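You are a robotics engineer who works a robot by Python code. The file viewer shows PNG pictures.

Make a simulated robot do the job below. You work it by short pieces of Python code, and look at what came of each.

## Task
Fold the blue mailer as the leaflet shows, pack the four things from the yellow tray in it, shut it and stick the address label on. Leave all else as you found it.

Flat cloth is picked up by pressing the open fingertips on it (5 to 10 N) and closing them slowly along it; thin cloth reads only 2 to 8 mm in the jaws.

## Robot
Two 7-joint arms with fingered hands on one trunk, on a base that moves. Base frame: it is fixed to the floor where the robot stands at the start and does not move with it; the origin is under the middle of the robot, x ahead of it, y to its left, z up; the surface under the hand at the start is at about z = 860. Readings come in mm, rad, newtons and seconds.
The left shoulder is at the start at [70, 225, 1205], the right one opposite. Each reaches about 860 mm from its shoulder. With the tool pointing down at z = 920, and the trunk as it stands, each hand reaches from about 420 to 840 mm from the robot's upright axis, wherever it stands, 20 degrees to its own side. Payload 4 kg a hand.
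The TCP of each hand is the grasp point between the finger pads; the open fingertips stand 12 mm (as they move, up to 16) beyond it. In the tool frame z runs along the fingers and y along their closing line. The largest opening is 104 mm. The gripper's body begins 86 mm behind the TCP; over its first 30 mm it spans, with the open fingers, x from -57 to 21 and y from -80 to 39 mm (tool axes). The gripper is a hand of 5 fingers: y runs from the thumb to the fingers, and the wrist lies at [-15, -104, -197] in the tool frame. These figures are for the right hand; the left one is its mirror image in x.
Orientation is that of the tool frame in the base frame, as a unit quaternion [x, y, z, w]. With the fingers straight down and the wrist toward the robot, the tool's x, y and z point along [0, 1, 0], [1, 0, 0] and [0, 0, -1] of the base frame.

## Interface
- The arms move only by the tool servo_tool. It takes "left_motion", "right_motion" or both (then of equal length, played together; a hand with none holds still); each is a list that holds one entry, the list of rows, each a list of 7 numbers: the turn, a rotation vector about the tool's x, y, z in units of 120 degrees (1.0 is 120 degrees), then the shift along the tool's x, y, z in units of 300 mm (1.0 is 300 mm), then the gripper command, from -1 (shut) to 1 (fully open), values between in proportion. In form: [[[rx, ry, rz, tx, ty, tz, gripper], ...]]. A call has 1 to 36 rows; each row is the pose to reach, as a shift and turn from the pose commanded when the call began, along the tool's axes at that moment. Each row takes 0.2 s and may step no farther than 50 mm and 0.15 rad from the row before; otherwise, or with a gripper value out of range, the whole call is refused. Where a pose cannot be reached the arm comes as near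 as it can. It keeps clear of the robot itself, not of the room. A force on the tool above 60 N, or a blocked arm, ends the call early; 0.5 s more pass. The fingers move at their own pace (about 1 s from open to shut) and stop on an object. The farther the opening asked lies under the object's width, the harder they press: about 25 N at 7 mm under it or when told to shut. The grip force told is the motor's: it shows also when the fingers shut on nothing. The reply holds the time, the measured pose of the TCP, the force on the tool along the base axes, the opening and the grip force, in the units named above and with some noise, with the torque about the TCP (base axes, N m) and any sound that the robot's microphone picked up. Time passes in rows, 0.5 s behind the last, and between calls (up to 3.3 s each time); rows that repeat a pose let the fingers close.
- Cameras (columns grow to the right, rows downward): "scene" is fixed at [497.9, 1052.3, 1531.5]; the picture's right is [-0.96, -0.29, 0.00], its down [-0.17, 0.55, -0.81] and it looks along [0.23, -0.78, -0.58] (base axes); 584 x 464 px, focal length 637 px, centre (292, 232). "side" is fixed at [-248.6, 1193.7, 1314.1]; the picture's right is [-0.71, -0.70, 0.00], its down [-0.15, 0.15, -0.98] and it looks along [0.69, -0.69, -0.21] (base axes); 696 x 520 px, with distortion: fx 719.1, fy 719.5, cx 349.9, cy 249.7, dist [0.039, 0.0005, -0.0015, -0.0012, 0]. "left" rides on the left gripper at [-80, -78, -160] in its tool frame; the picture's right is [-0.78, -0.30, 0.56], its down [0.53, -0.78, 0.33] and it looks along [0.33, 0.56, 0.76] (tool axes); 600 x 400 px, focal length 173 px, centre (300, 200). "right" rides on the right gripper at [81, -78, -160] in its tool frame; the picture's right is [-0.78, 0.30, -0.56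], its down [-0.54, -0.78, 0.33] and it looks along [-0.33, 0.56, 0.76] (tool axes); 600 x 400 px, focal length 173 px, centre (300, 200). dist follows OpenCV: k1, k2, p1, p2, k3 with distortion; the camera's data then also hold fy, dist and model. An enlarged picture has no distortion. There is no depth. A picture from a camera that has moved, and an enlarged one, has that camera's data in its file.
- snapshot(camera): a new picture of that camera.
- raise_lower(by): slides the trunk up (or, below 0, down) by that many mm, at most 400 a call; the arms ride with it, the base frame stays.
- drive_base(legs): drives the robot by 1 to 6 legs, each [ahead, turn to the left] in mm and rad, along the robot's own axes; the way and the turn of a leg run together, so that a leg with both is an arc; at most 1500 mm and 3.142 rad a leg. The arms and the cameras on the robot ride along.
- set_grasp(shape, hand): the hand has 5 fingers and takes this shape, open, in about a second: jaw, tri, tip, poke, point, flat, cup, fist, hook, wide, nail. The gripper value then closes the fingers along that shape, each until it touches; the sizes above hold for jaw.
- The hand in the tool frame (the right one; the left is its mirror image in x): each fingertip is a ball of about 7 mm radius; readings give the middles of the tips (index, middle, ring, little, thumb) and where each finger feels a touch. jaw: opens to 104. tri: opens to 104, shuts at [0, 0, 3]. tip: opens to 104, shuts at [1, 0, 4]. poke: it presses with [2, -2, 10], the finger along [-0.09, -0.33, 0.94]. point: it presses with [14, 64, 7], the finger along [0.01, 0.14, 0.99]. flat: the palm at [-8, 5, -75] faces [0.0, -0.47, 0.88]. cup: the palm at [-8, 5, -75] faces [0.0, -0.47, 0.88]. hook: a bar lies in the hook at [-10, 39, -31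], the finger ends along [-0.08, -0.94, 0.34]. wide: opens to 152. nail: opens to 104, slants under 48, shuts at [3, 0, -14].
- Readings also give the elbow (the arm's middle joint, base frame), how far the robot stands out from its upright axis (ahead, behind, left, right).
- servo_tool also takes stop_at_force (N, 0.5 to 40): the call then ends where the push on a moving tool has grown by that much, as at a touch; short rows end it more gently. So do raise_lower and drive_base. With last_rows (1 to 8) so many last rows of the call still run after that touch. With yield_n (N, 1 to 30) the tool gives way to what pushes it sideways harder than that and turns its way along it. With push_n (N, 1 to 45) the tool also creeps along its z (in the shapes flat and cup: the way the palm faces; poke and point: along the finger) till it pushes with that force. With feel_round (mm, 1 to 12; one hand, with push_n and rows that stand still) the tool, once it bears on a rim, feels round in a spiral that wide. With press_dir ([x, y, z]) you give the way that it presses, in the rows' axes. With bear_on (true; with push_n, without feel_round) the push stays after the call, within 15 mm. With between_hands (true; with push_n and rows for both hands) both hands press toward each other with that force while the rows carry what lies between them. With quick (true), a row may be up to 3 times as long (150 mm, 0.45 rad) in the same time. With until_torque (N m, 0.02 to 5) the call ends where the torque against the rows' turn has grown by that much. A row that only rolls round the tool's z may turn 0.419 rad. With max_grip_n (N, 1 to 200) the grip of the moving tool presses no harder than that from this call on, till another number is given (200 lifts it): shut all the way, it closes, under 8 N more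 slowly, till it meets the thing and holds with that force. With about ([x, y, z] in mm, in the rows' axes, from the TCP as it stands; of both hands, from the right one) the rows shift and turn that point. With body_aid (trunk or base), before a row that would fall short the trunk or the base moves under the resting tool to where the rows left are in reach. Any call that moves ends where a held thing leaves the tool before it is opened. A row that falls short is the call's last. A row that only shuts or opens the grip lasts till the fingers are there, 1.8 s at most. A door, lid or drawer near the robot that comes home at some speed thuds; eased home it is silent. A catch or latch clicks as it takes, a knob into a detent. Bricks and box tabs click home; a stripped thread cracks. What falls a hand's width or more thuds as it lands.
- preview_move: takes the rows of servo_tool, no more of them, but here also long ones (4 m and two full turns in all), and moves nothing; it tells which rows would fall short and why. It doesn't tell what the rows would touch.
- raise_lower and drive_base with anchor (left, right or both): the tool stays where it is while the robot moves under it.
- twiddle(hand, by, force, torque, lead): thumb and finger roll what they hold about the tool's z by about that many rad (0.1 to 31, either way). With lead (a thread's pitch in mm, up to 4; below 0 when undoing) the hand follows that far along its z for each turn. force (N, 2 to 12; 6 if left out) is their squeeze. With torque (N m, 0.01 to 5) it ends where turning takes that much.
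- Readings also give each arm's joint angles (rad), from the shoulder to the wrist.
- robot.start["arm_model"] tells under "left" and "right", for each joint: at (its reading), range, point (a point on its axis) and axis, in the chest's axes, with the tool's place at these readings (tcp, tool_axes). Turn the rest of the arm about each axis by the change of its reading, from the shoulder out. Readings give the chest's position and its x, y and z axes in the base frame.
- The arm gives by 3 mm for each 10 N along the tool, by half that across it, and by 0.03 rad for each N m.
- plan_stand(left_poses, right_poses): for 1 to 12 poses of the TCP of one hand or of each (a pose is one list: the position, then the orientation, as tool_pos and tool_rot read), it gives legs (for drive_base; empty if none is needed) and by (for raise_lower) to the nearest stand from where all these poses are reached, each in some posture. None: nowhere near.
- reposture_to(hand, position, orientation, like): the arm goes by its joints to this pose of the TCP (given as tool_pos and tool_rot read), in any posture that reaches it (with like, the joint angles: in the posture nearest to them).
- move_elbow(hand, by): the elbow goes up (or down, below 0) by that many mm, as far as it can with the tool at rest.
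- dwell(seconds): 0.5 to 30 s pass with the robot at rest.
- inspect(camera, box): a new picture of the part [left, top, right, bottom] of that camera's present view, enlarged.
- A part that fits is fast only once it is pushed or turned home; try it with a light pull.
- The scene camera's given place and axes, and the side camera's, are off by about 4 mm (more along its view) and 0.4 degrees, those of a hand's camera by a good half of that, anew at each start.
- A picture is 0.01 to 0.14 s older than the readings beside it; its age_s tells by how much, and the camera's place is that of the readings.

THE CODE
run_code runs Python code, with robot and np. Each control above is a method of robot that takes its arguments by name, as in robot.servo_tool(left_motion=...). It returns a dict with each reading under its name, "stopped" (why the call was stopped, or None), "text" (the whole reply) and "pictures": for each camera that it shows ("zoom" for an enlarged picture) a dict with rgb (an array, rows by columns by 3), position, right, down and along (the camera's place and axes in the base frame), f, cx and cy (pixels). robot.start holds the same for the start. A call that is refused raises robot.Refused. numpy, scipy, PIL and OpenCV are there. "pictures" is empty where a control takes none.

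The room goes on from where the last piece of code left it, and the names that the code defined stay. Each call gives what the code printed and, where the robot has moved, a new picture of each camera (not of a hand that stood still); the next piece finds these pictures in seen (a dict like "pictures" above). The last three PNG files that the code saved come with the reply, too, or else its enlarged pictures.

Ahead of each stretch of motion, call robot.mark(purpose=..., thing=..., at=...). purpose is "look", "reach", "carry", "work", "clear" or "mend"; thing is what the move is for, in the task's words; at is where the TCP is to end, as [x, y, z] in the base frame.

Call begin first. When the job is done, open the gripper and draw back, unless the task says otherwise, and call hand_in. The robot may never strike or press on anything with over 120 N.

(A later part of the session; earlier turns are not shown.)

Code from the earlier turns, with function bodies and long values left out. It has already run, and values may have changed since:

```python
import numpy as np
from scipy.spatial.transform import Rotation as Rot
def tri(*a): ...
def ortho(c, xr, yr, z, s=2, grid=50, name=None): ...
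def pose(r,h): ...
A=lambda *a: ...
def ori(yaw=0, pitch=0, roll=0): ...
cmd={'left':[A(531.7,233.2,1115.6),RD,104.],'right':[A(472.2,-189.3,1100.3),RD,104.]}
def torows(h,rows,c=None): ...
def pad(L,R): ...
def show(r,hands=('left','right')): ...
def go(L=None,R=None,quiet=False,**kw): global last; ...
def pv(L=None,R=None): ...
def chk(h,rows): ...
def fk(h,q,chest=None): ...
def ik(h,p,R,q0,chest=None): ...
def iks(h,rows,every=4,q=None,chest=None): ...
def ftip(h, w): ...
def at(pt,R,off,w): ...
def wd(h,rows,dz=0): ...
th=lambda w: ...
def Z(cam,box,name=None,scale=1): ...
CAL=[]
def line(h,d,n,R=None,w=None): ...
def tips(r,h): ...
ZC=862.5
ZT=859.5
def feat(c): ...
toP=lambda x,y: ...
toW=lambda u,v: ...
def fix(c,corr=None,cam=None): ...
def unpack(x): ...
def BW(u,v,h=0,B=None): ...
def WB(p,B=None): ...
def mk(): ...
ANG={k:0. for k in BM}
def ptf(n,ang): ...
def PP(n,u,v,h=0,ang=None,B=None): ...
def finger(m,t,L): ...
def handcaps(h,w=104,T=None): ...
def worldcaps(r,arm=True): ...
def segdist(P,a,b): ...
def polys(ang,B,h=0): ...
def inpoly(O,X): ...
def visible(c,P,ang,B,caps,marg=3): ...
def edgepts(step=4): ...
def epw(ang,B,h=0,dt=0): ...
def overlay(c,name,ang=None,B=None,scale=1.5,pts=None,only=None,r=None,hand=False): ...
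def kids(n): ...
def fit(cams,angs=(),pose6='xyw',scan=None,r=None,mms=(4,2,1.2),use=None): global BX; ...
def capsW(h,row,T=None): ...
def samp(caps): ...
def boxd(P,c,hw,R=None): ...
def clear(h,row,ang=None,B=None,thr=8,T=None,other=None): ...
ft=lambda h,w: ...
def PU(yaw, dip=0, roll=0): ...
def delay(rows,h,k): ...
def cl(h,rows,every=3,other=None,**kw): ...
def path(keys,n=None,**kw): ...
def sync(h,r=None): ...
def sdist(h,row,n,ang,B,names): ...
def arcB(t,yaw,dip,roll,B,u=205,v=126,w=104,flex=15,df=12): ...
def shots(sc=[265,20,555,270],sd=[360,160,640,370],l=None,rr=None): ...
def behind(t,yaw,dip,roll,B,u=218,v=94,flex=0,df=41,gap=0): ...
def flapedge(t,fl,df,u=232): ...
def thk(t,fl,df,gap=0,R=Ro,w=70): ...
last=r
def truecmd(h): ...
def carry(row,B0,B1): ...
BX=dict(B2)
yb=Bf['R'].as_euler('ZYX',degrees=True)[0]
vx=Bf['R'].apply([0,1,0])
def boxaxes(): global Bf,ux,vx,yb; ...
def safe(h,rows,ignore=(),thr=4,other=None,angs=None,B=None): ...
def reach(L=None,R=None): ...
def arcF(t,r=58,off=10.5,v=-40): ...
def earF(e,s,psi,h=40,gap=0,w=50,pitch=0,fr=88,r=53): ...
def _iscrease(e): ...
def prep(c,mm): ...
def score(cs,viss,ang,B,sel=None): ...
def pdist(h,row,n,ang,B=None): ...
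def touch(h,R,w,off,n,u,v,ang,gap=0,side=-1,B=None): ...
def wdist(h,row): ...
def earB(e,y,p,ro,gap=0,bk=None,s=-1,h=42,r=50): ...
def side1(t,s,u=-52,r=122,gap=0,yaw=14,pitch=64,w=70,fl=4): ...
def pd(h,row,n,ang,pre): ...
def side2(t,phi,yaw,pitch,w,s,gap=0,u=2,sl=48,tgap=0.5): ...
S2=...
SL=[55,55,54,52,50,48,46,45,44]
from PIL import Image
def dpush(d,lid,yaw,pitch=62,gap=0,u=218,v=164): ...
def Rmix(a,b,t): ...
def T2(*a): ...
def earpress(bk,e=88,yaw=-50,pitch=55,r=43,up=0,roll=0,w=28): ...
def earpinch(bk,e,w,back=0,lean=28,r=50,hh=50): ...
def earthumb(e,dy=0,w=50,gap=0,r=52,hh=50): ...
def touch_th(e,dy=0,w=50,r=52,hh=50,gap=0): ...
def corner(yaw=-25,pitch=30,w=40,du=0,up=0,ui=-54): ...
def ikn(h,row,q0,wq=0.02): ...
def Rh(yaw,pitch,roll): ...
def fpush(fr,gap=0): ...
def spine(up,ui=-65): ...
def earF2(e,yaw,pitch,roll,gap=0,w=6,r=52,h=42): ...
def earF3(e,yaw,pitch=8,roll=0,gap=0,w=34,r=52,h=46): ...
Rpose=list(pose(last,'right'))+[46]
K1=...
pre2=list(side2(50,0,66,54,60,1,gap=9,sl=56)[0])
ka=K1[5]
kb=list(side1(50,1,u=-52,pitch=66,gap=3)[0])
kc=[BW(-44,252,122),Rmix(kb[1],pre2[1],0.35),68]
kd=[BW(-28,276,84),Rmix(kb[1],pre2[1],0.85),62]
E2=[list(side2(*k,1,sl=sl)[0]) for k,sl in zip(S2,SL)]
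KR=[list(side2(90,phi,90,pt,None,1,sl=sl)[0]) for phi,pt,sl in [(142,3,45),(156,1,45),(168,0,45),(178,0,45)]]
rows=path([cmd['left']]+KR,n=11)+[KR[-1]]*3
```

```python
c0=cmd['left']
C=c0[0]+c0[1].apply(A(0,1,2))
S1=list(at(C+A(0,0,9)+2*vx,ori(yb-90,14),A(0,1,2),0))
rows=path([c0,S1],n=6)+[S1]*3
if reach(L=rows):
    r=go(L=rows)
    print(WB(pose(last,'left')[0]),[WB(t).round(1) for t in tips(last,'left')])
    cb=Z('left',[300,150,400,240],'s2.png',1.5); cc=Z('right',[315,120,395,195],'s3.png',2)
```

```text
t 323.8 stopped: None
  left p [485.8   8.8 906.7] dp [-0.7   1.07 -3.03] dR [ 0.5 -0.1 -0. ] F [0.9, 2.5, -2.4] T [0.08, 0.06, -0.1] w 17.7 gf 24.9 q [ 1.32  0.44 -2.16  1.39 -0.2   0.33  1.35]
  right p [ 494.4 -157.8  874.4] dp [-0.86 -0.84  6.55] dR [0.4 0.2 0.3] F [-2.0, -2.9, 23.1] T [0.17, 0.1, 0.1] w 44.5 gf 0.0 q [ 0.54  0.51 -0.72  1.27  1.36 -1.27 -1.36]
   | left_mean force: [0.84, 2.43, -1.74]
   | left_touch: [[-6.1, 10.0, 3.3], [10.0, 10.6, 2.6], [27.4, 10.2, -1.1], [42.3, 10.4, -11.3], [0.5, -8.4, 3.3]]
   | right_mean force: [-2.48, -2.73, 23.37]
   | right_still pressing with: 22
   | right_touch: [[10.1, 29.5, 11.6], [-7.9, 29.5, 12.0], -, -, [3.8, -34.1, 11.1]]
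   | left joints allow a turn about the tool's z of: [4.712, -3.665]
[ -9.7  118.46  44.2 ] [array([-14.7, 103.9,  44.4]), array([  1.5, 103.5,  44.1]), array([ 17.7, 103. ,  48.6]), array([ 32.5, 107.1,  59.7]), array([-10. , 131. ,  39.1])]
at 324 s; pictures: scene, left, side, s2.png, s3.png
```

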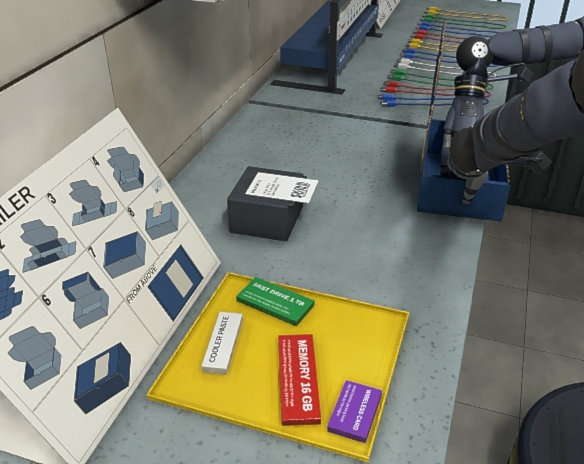

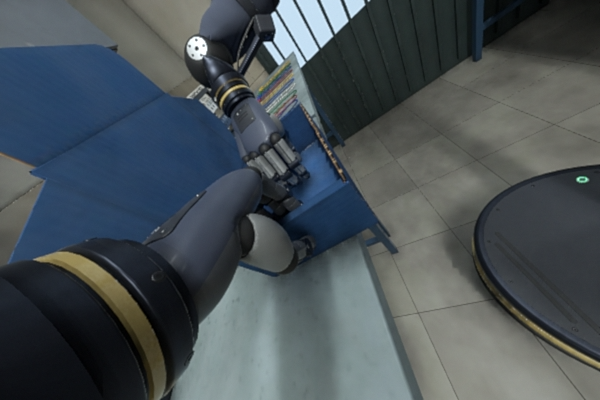

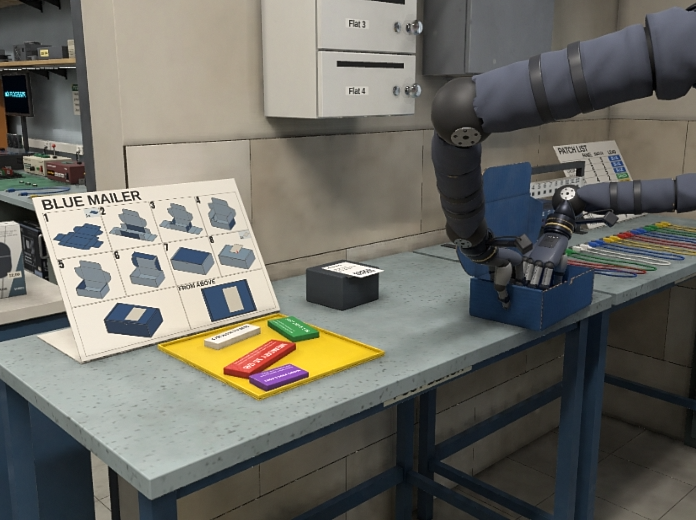

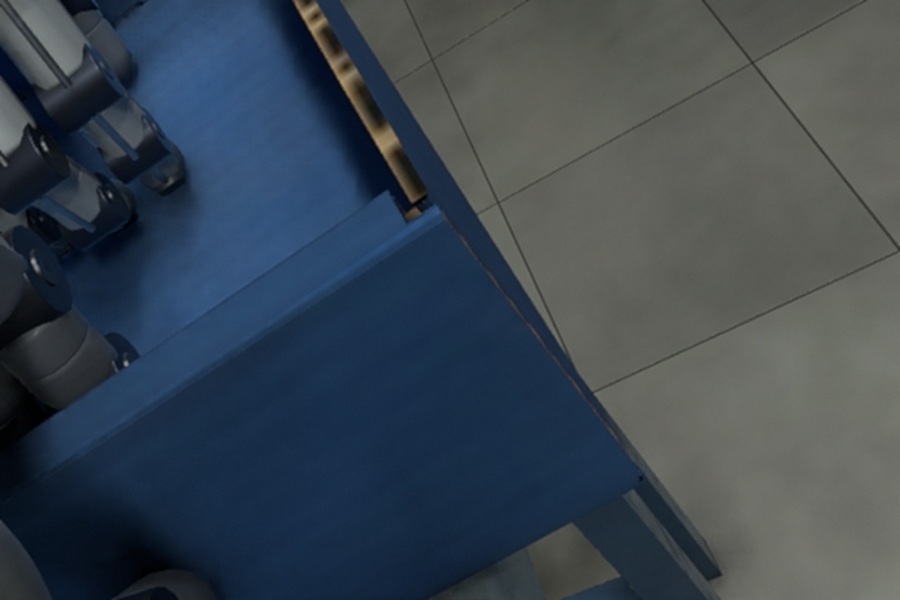

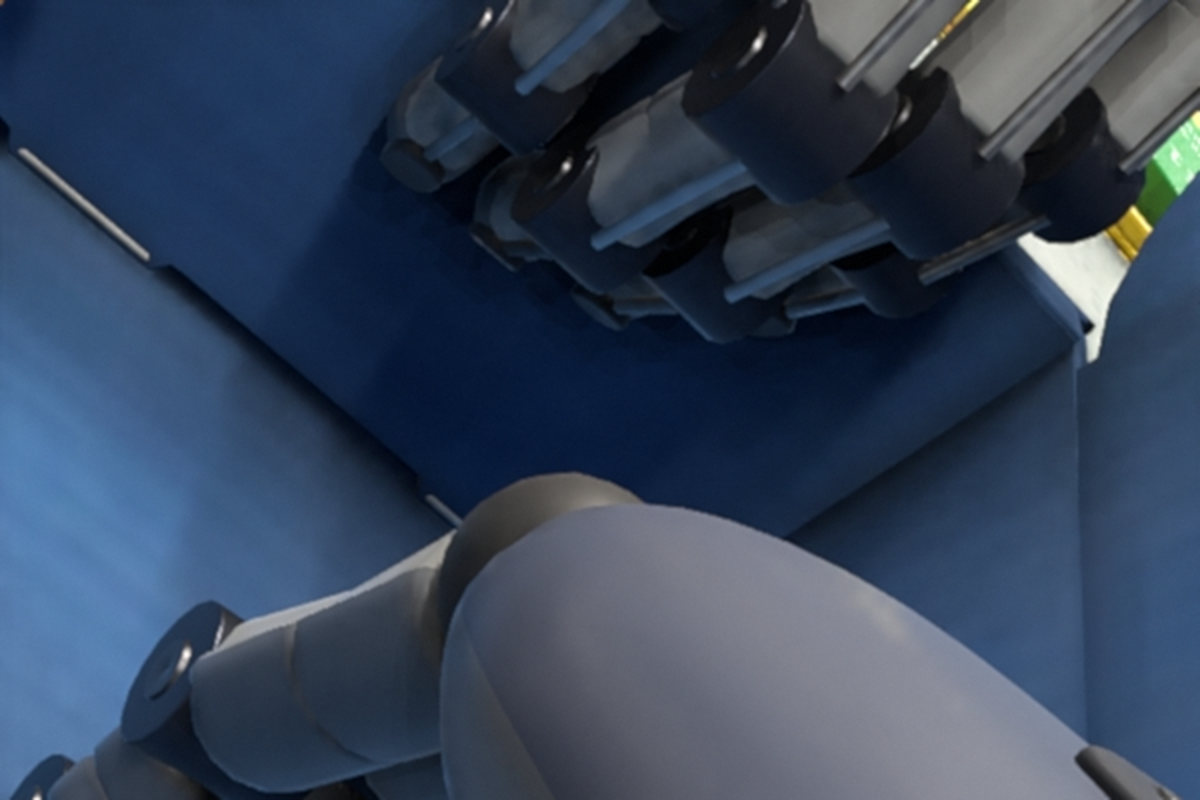

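```python
c0=cmd['left']; pL=pose(last,'left')[0]
Rd=ori(yb-90,0)
k1=[pL-3*vx,c0[1],30]
k2=[BW(-9,111,30),ori(yb-90,5),36]
k3=[BW(-9,110,17.5),Rd,36]
k4=[BW(-9,113,18.5),Rd,12]
k5=[BW(-9,116,20),ori(yb-90,4),0]
rows=[[c0[0]*0.5+pL*0.5,c0[1],24],k1]+path([k1,k2,k3],n=5)+path([k3,k4,k5],n=6)+[k5]*3
print(clear('left',k3,ang=dict(ANG,outL=90,spL=100,inL=64),thr=10,other=Rpose))
if reach(L=rows):
    r=go(L=rows)
    print(WB(pose(last,'left')[0]),[WB(t).round(1) for t in tips(last,'left')])
    cb=Z('left',[300,130,400,240],'s2.png',1.5); cc=Z('right',[305,110,385,185],'s3.png',2)
```

```text
{'base': ('mid3', 6.2), 'feL': ('th3', 6.5), 'outL': ('th3', 5.8), 'inL': ('idx3', -1.6), 'table': ('mid3', 9.2)}
t 328.2 stopped: None
  left p [486.9   9.7 880.1] dp [ 0.24  3.31 -2.4 ] dR [0.2 0.3 0. ] F [1.7, 4.3, -2.3] T [0.06, 0.06, -0.08] w 9.9 gf 25.2 q [ 1.41  0.28 -2.36  1.33 -0.18  0.26  1.49]
  right p [ 495.7 -156.4  874.5] dp [0.44 0.56 6.65] dR [ 0.5  0.2 -0.2] F [-0.6, -1.7, 20.9] T [0.09, 0.11, -0.02] w 45.3 gf 0.1 q [ 0.54  0.51 -0.72  1.27  1.36 -1.27 -1.36]
   | left_mean force: [0.15, 4.7, -2.56]
   | left_touch: [[-6.3, 5.0, 2.0], [10.8, 4.2, 2.2], [28.1, 4.9, -1.1], [43.2, 5.5, -11.8], [-1.4, -5.1, 2.7]]
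   | right_mean force: [-0.81, -0.48, 21.6]
   | right_still pressing with: 22
   | right_touch: [[9.6, 31.1, 11.7], [-9.1, 27.7, 10.9], -, -, [3.7, -33.6, 12.4]]
   | left joints allow a turn about the tool's z of: [5.061, -3.665]
[ -8.54 119.29  17.6 ] [array([-14.5, 109.2,  16. ]), array([  1.8, 109.3,  15.5]), array([ 19.1, 108.5,  18.5]), array([ 34.9, 110.3,  30.2]), array([ -9.8, 128.4,  16.5])]
at 328 s; pictures: scene, left, side, s2.png, s3.png
```

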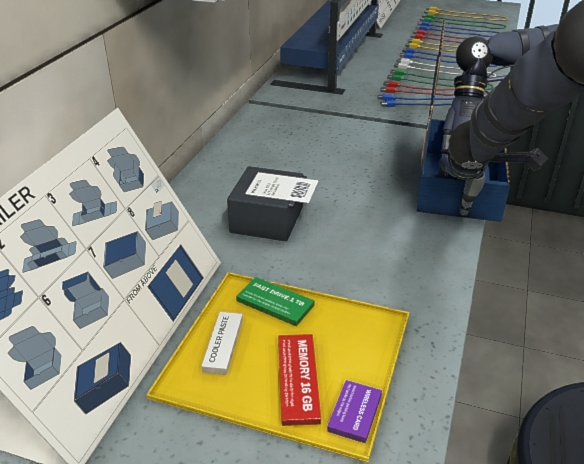

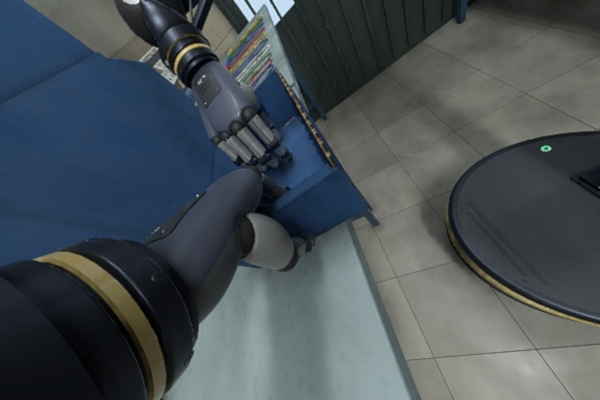

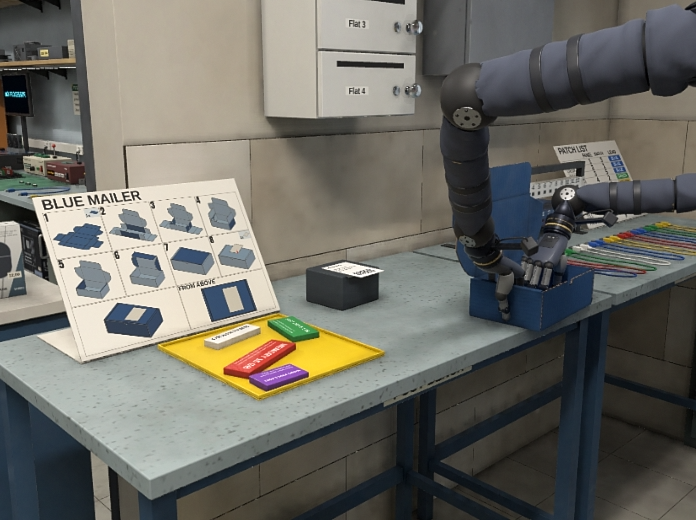

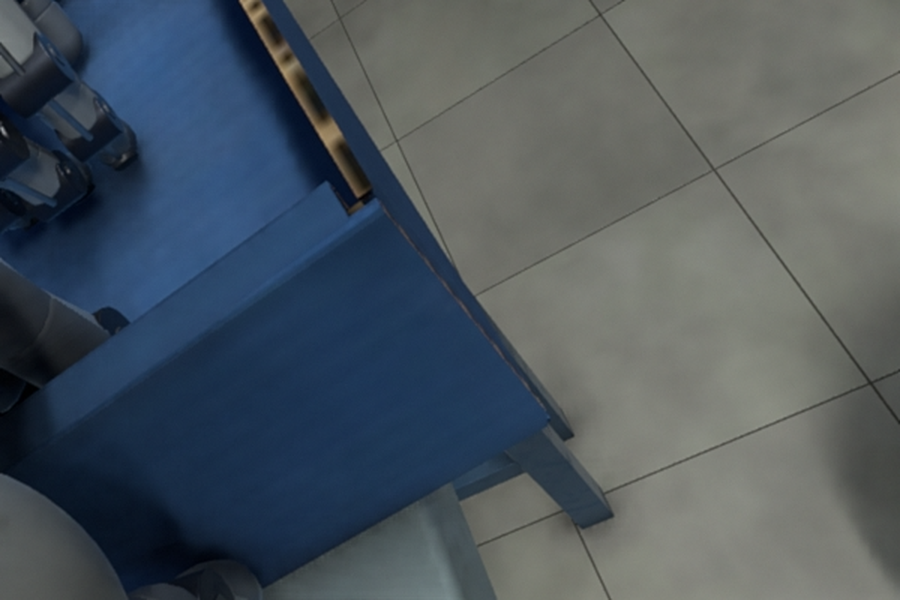

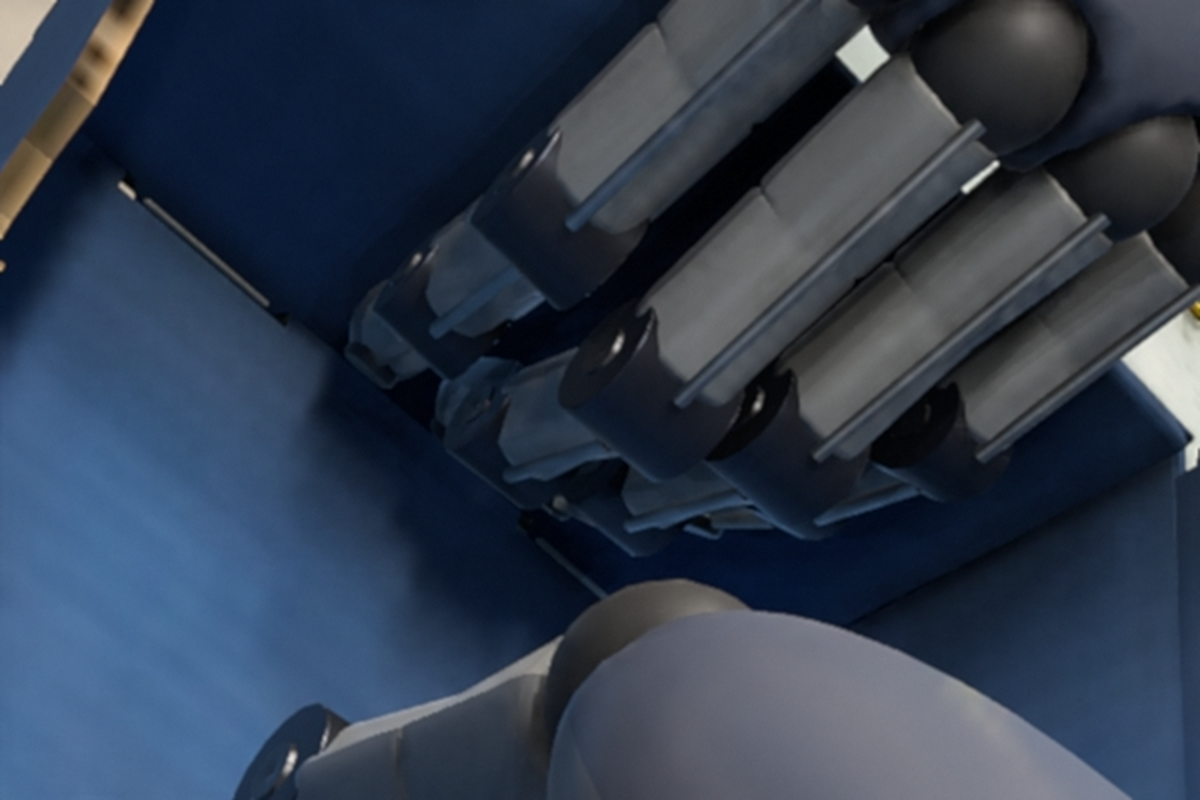

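```python
c0=cmd['left']; pL=pose(last,'left')[0]
C=pL+c0[1].apply(A(0,0,2))
S1=list(at(C-A(0,0,9)-1*vx,ori(yb-90,-7),A(0,0,2),0))
rows=path([c0,S1],n=6)+[S1]*2
if reach(L=rows):
    r=go(L=rows)
    print(WB(pose(last,'left')[0]),[WB(t).round(1) for t in tips(last,'left')])
    cc=Z('right',[305,115,365,175],'s3.png',2)
```

```text
t 330.1 stopped: None
  left p [486.6   8.1 876.9] dp [-0.4  -0.22  5.81] dR [-0.2 -0.5  0.2] F [-0.8, 5.0, 15.7] T [-0.05, 0.05, -0.02] w 10.1 gf 25.3 q [ 1.52  0.09 -2.56  1.31 -0.23  0.23  1.76]
  right p [ 494.8 -156.3  874.8] dp [-0.46  0.66  6.95] dR [ 0.1 -0.1 -0.2] F [-0.3, 1.3, 22.7] T [-0.2, 0.03, 0.01] w 47.4 gf 0.0 q [ 0.54  0.5  -0.72  1.26  1.35 -1.26 -1.36]
   | left_mean force: [-1.56, 4.17, 15.5]
   | left_touch: [[-5.9, 3.7, 2.6], [9.8, 3.8, 2.3], [27.7, 4.4, -0.6], -, [-1.2, -5.3, 0.6]]
   | right_mean force: [0.25, 0.28, 21.76]
   | right_still pressing with: 22
   | right_touch: [[10.3, 32.8, 11.9], [-7.7, 30.5, 12.3], -, -, [2.7, -35.2, 12.4]]
   | left joints allow a turn about the tool's z of: [1.222, 0.0]
   | heard: click, click
[ -8.95 117.71  14.4 ] [array([-16.1, 110. ,  11.5]), array([  1.4, 108.7,  12.7]), array([ 18.2, 107.7,  14.3]), array([ 34.4, 106.7,  25.7]), array([ -9.9, 127.9,  13.6])]
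at 330 s; pictures: scene, left, side, s3.png
```

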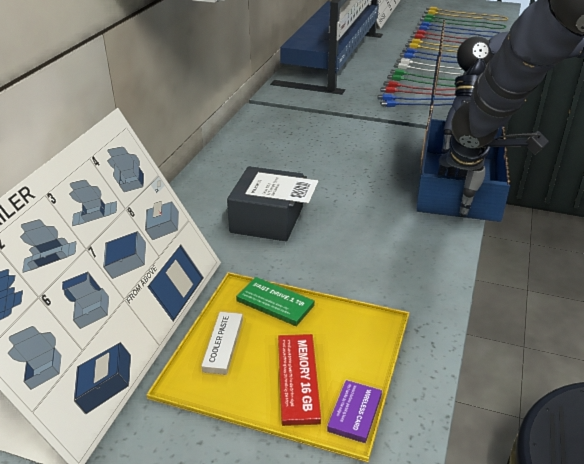

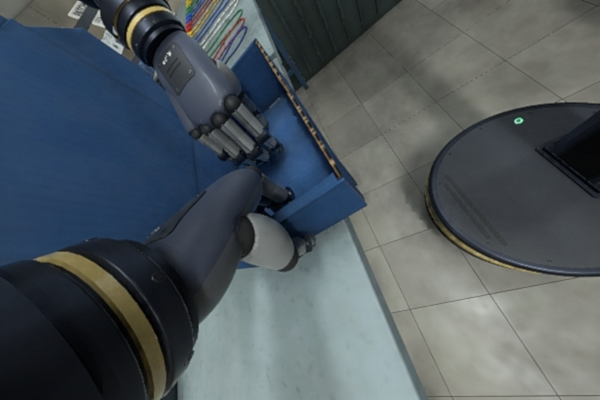

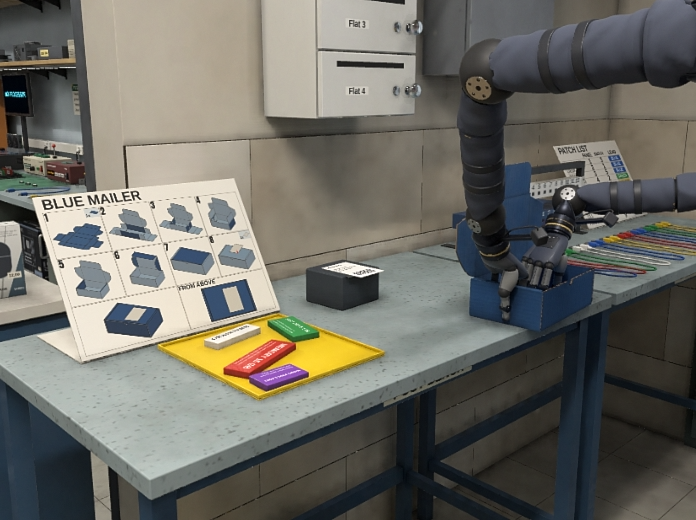

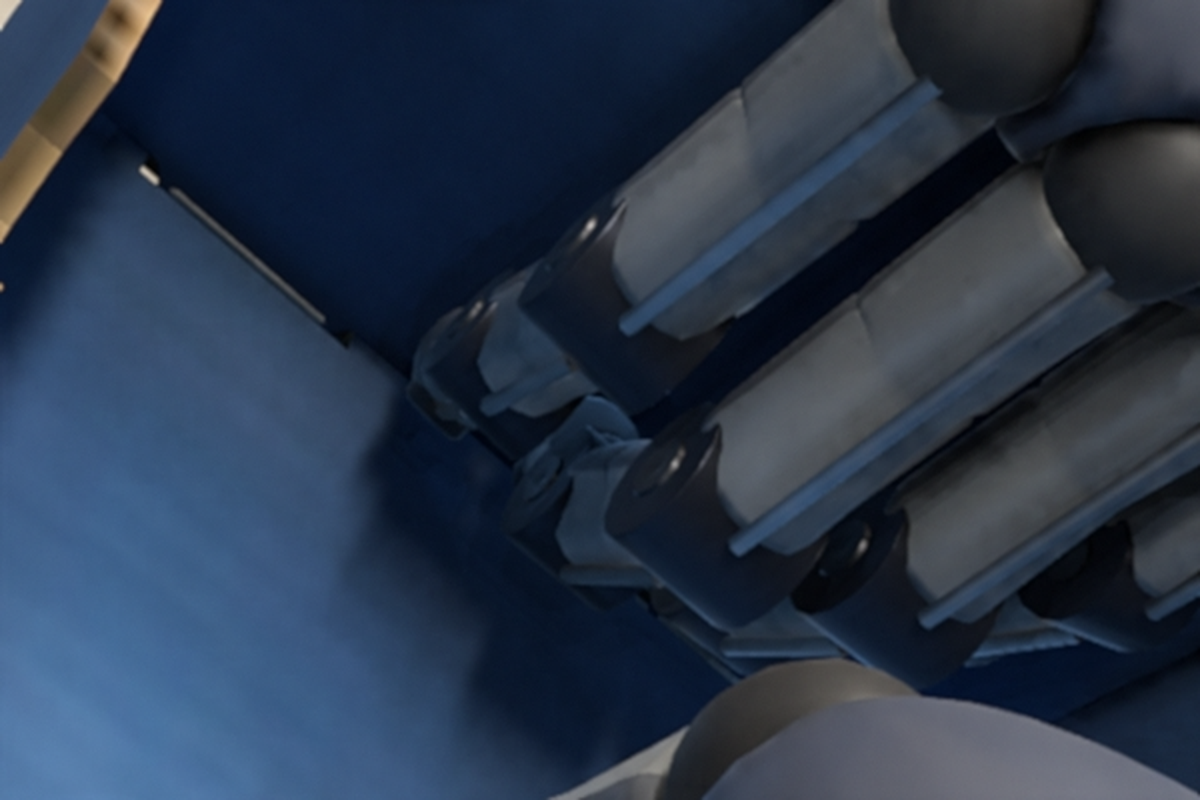

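```python
ANG.update(outL=90,spL=88,inL=92)
ts=Z('scene',[140,255,420,464],'s1.png',2.5)
td=Z('side',[150,300,400,410],'s2.png',2)
print(ts.keys())
```

```text
dict_keys(['position', 'right', 'down', 'along', 'f', 'cx', 'cy', 'age_s', 'rgb', 'cam'])
at 330 s; pictures: s1.png, s2.png
```

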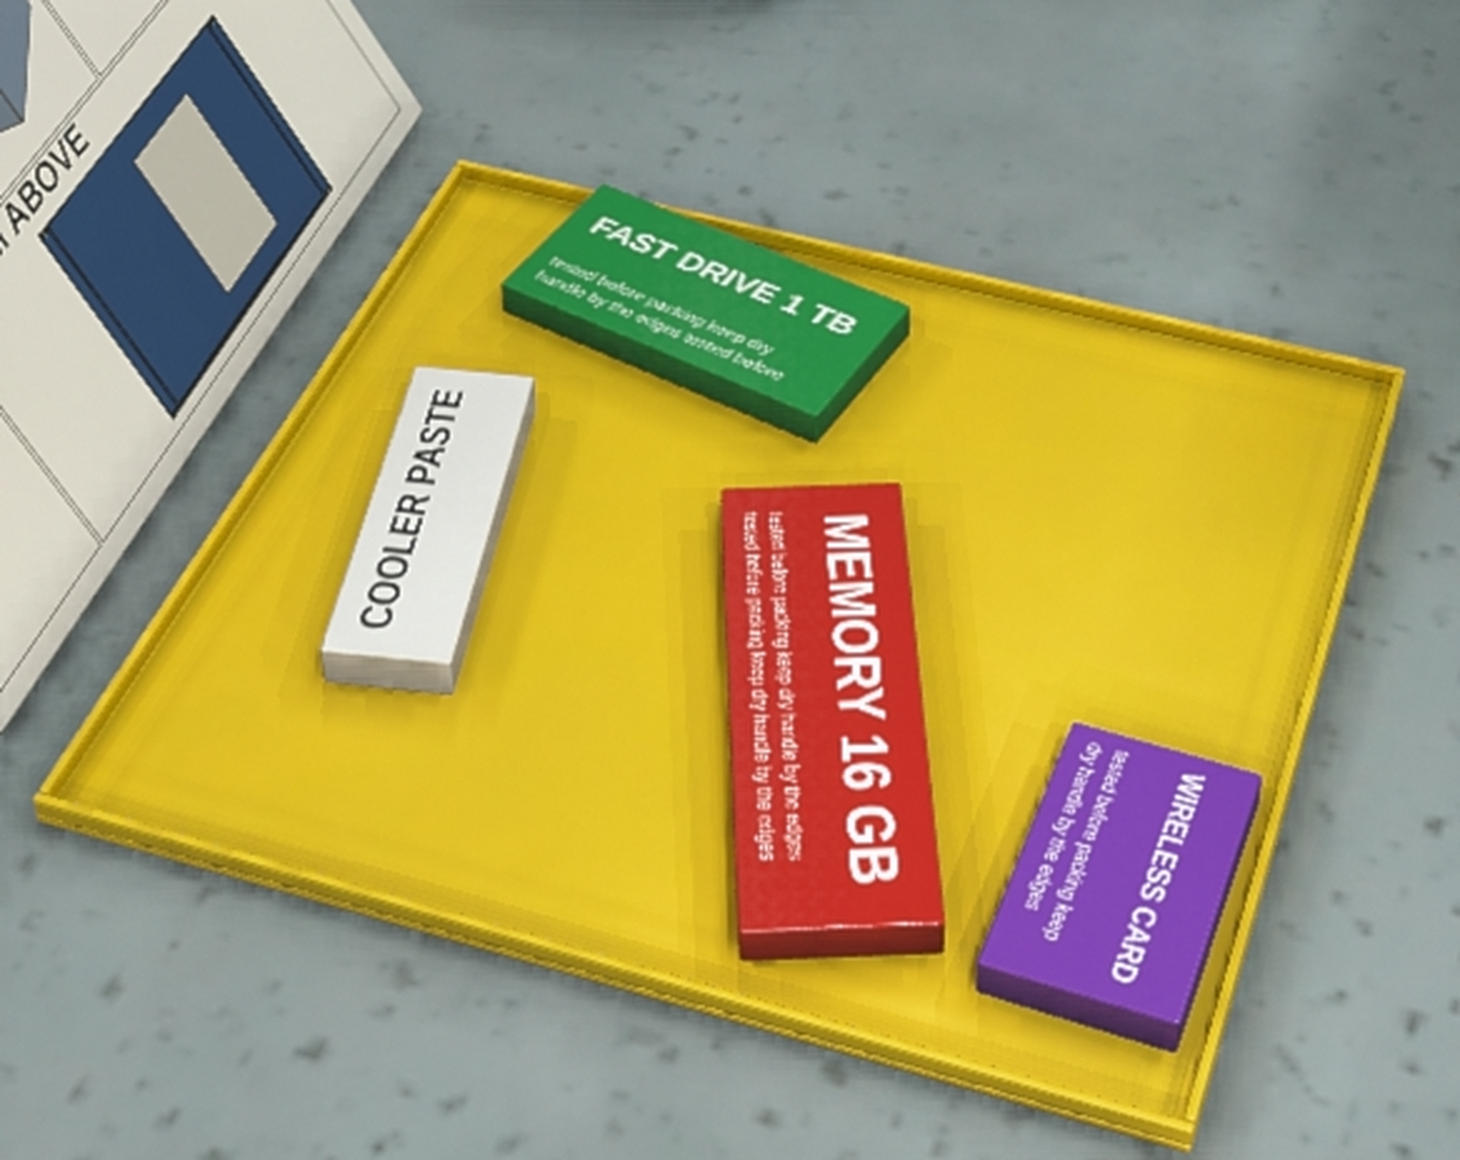

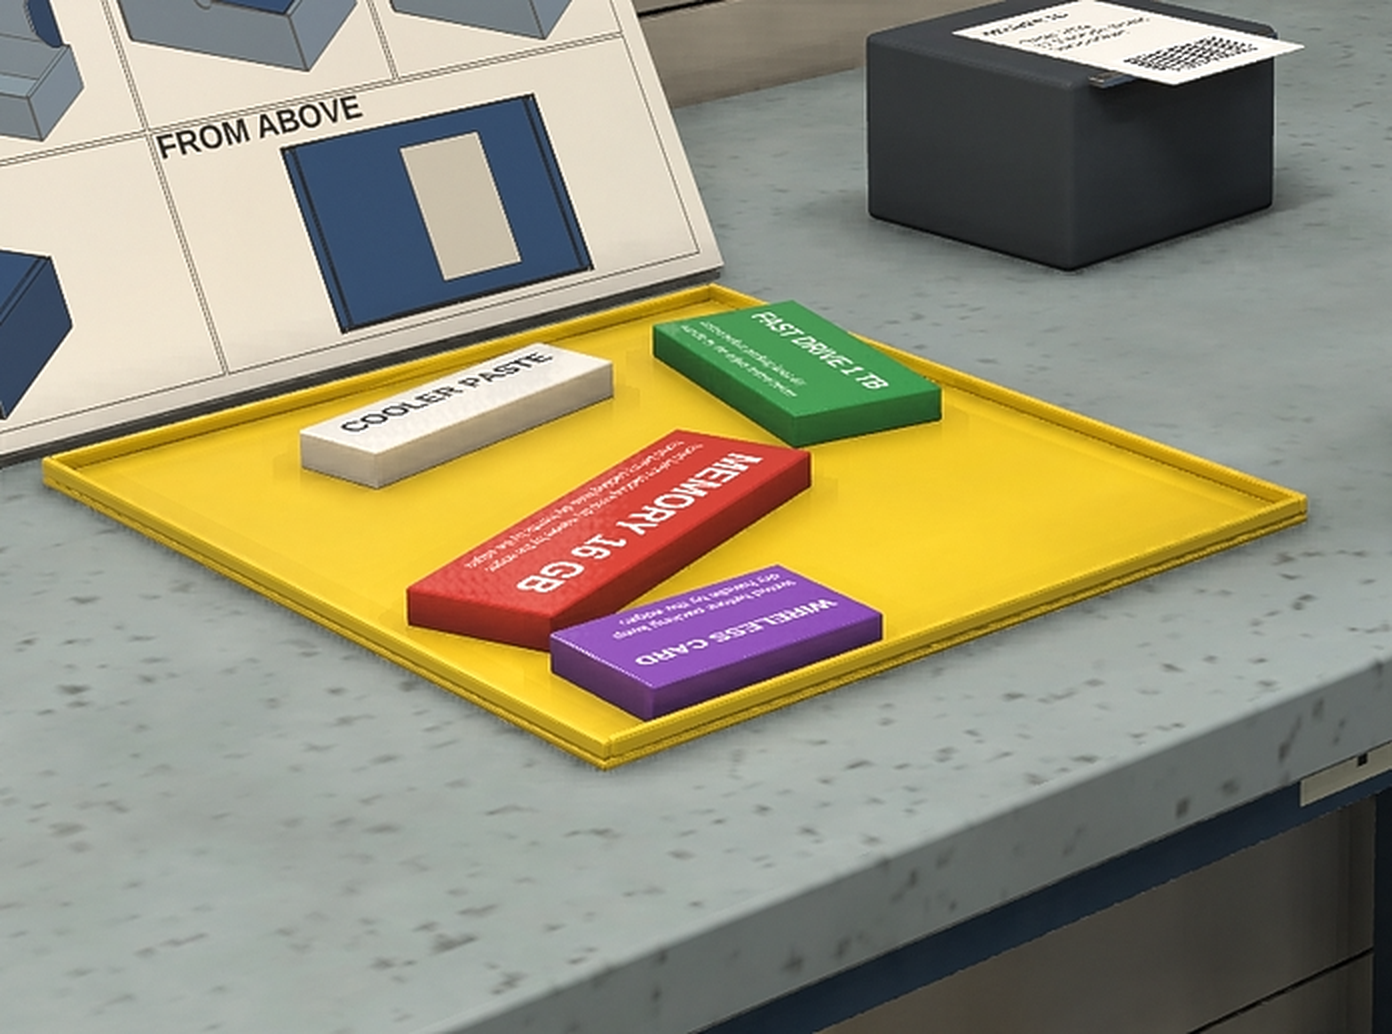

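```python
fs,fd=fix(ts),fix(td)
def TT(a,b): 
    o=tri((fs,np.array(a)/2.5),(fd,np.array(b)/2.0)); return o[0],o[1][0]
D_={'green':([(604,184),(909,309),(818,417),(502,285)],[(793,300),(941,390),(793,417),(653,321)]),
'white':([(416,367),(535,377),(453,666),(323,652)],[(543,342),(612,361),(377,455),(301,433)]),
'red':([(722,490),(900,483),(943,922),(739,929)],[(678,430),(811,451),(551,617),(408,589)]),
'purple':([(1073,723),(1262,774),(1180,1023),(978,964)],[(777,565),(881,611),(650,687),(551,634)]),
'tray':([(459,160),(1405,370),(1197,1124),(34,797)],[(713,283),(1308,496),(608,742),(43,459)])}
IT={}
for k,(a,b) in D_.items():
    o=[TT(x,y) for x,y in zip(a,b)]; P=np.array([x[0] for x in o])
    e1=(P[0]-P[1]+P[3]-P[2])/2; e2=(P[3]-P[0]+P[2]-P[1])/2
    a1=np.degrees(np.arctan2(e1[1],e1[0])); a2=np.degrees(np.arctan2(e2[1],e2[0]))-90
    l1,l2=np.linalg.norm(e1[:2]),np.linalg.norm(e2[:2])
    IT[k]=dict(c=P.mean(0),yaw=(a1*l1+a2*l2)/(l1+l2),lx=l1,ly=l2)
    print(k,P.round(1).tolist(),[x[1] for x in o],'\n   c',P.mean(0).round(1),'lx %.1f ly %.1f a %.1f %.1f'%(l1,l2,a1,a2))
for a,b in [((817,442),(793,447)),((453,694),(377,487)),((741,959),(408,624)),((1177,1052),(650,719)),((1190,1150),(607,768))]: print(TT(a,b))
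```

```text
green [[789.4, 306.5, 876.0], [684.9, 332.4, 874.1], [697.0, 386.0, 875.5], [801.9, 360.2, 877.4]] [0.8, 0.6, 1.1, 0.2] 
   c [743.3 346.3 875.7] lx 107.9 ly 55.0 a -13.9 -12.9
white [[813.3, 399.2, 876.2], [778.5, 395.8, 877.5], [760.7, 503.5, 876.4], [795.0, 508.7, 876.3]] [0.1, 1.1, 1.2, 1.1] 
   c [786.9 451.8 876.6] lx 34.8 ly 110.1 a 7.1 9.4
red [[714.1, 420.4, 875.1], [667.7, 404.2, 875.7], [618.5, 544.0, 874.9], [664.7, 560.1, 874.8]] [0.6, 0.7, 1.4, 1.4] 
   c [666.3 482.2 875.1] lx 49.0 ly 148.2 a 19.2 19.4
purple [[602.6, 474.0, 875.1], [553.4, 477.2, 875.8], [558.3, 556.5, 875.7], [607.3, 553.1, 875.3]] [0.9, 1.0, 1.6, 0.9] 
   c [580.4 515.2 875.5] lx 49.2 ly 79.4 a -3.9 -3.4
tray [[839.6, 301.7, 870.0], [541.6, 309.9, 868.6], [549.6, 577.7, 869.2], [847.9, 570.0, 870.1]] [0.7, 0.4, 1.8, 1.6] 
   c [694.7 439.8 869.5] lx 298.2 ly 268.2 a -1.5 -1.7
(array([697.52, 385.69, 865.11]), 1.3)
(array([761.46, 503.51, 865.52]), 1.1)
(array([664.2 , 560.88, 864.47]), 1.5)
(array([558.02, 557.35, 866.51]), 1.2)
(array([550.21, 578.55, 861.4 ]), 1.1)
at 330 s; pictures: none, as the robot has not moved
```

```python
print(type(CAL),len(CAL)); 
c0_=CAL[2]; print(type(c0_), c0_.keys() if isinstance(c0_,dict) else [type(x) for x in c0_])
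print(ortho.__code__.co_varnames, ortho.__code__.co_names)
cn=Z('scene',[360,30,510,150],'s1.png',1.5)
cs_=Z('side',[570,215,696,290],'s2.png',1.5)
cc_=c0_ if isinstance(c0_,dict) else c0_[0]
Image.fromarray(cc_['rgb']).resize((876,696),Image.LANCZOS).save('s3.png')
```

```text
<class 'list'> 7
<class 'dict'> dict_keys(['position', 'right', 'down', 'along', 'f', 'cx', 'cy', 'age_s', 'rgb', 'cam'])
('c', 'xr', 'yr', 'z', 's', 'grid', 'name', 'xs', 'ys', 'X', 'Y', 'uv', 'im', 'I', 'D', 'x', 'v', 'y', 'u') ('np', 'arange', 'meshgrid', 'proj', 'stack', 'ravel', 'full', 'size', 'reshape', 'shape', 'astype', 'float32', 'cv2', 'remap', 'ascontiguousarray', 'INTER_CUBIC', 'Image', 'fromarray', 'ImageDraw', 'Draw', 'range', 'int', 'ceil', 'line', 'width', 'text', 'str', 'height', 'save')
at 330 s; pictures: s1.png, s2.png, s3.png
```

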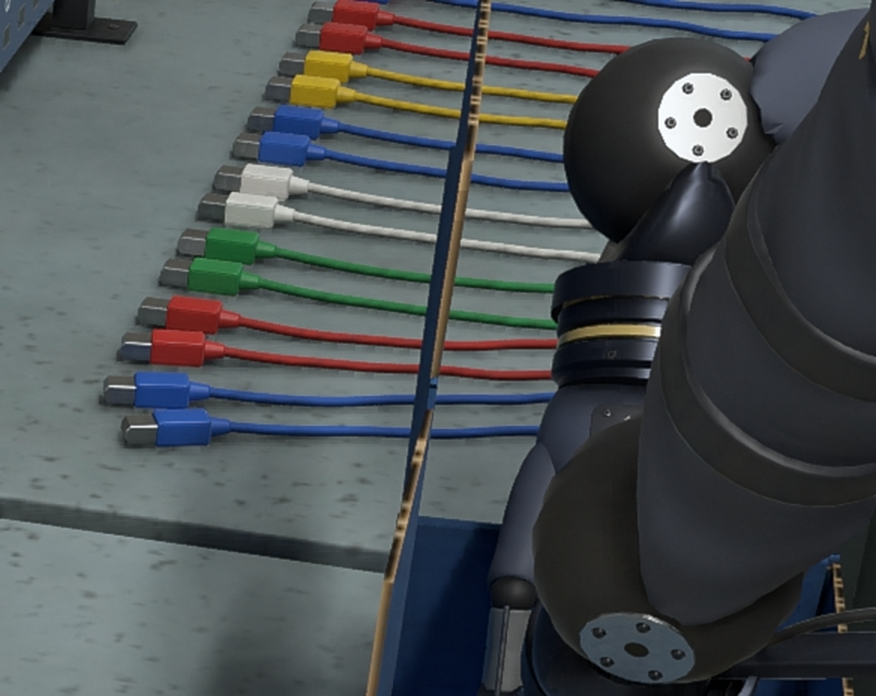

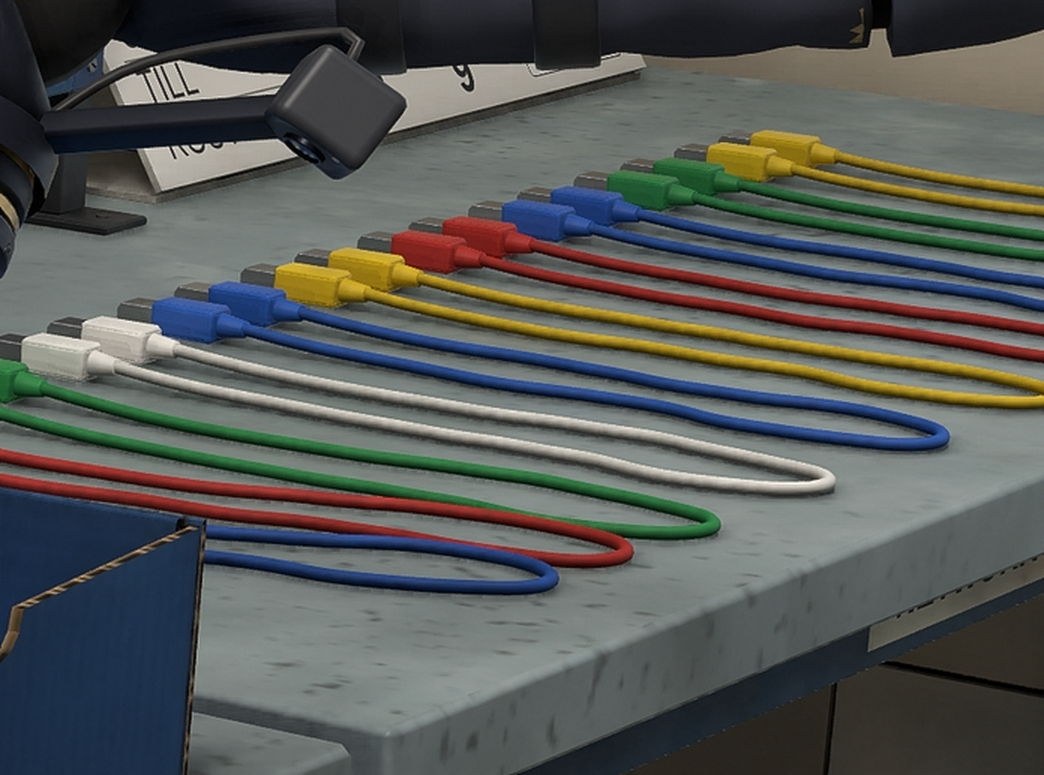

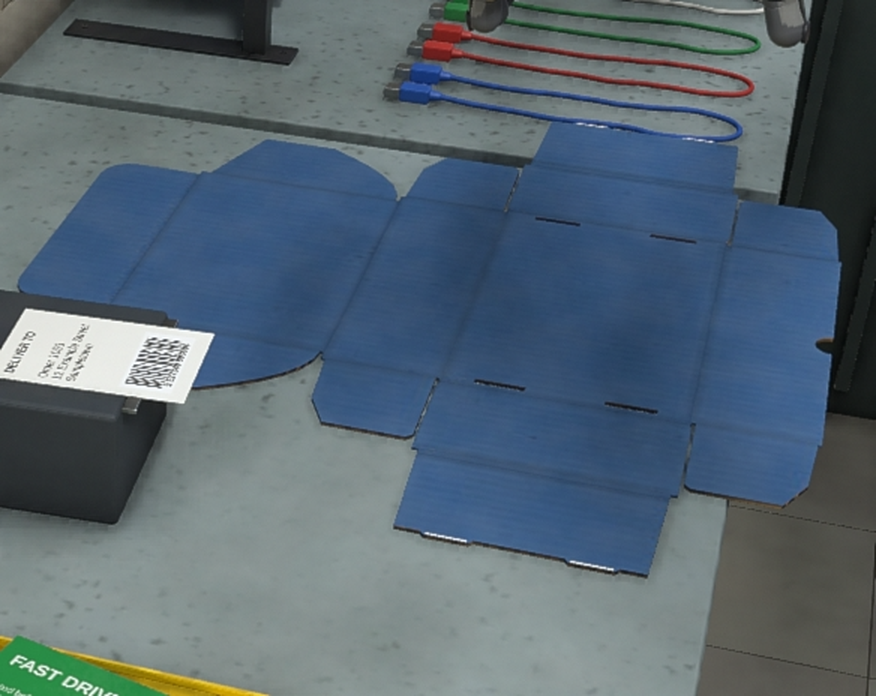

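```python
p,R=truecmd('right'); cmd['right']=[p,R,46]
cams=shots(); fit(cams,angs=('back','lid','front')); boxaxes()
cR=cmd['right']; pR=pose(last,'right')[0]
RCB=ori(70,20)
hov=list(at(A(494,-523,ZT+45),RCB,th(64),64))
kR=[cR,[pR+A(0,0,40),cR[1],46],[pR+A(0,-4,100),cR[1],46],[A(492,-270,990),Rmix(cR[1],RCB,0.4),52],[A(494,-420,965),RCB,62],hov]
rowsR=path(kR,vl=32)
B0={'p':BX['p'].copy(),'R':BX['R']}
cL=cmd['left']; pL=pose(last,'left')[0]
L0=[pL+A(0,-1,-0.5),ori(yb-90,-3),0]
p0=BX['p'].copy(); p1=A(580,0,ZC); y0=yb
n=10
ts_=(1-np.cos(np.linspace(0,np.pi,n+1)[1:]))/2
Bs=[{'p':p0+(p1-p0)*t,'R':Rot.from_euler('z',y0*(1-t),degrees=True)} for t in ts_]
rowsL=path([cL,L0],n=4)+[L0]*3+[carry(L0,B0,B) for B in Bs]
print(len(rowsR),len(rowsL),rowsL[-1][0],wdist('left',rowsL[-1]))
cl('right',rowsR[:9],every=1,thr=14)
print(reach(L=rowsL,R=rowsR))
```

```text
box [ 502.7  -106.67  862.5 ] [3.97 0.   0.  ] {'front': np.float64(91.5), 'back': np.float64(93.3), 'lid': np.float64(-2.1), 'tuck': np.float64(-1.9), 'feL': np.float64(89.4), 'beL': np.float64(92.8), 'dustL': np.float64(-5.3), 'outL': 90, 'spL': 88, 'inL': 92, 'feR': 91, 'beR': 91, 'outR': 90, 'spR': 86, 'inR': 94}
19 17 [571.82 114.61 876.4 ] 597.4928204439618
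  right 0 {'base': ('th3', -7.3), 'spR': ('th1', 12.0), 'inR': ('th1', 7.3), 'table': ('mid3', -4.8)}
  right 1 {'base': ('mid3', 5.1), 'spR': ('th1', 12.0), 'inR': ('th1', 8.2), 'table': ('mid3', 8.1)}
  right 2 {'spR': ('th1', 12.8), 'inR': ('th1', 10.6)}
right hand would fall short: row 19 (row 19: joint 4 at its end (1 is at the shoulder); short by 7.0 mm and 0.0 rad; the last pose is in reach with the trunk moved by -150.0 mm; with body_aid the robot looks for a place from which the rows are in reach)
False
at 330 s; pictures: scene, side, 541_zoom.png, 542_zoom.png, 543_zoom.png
```

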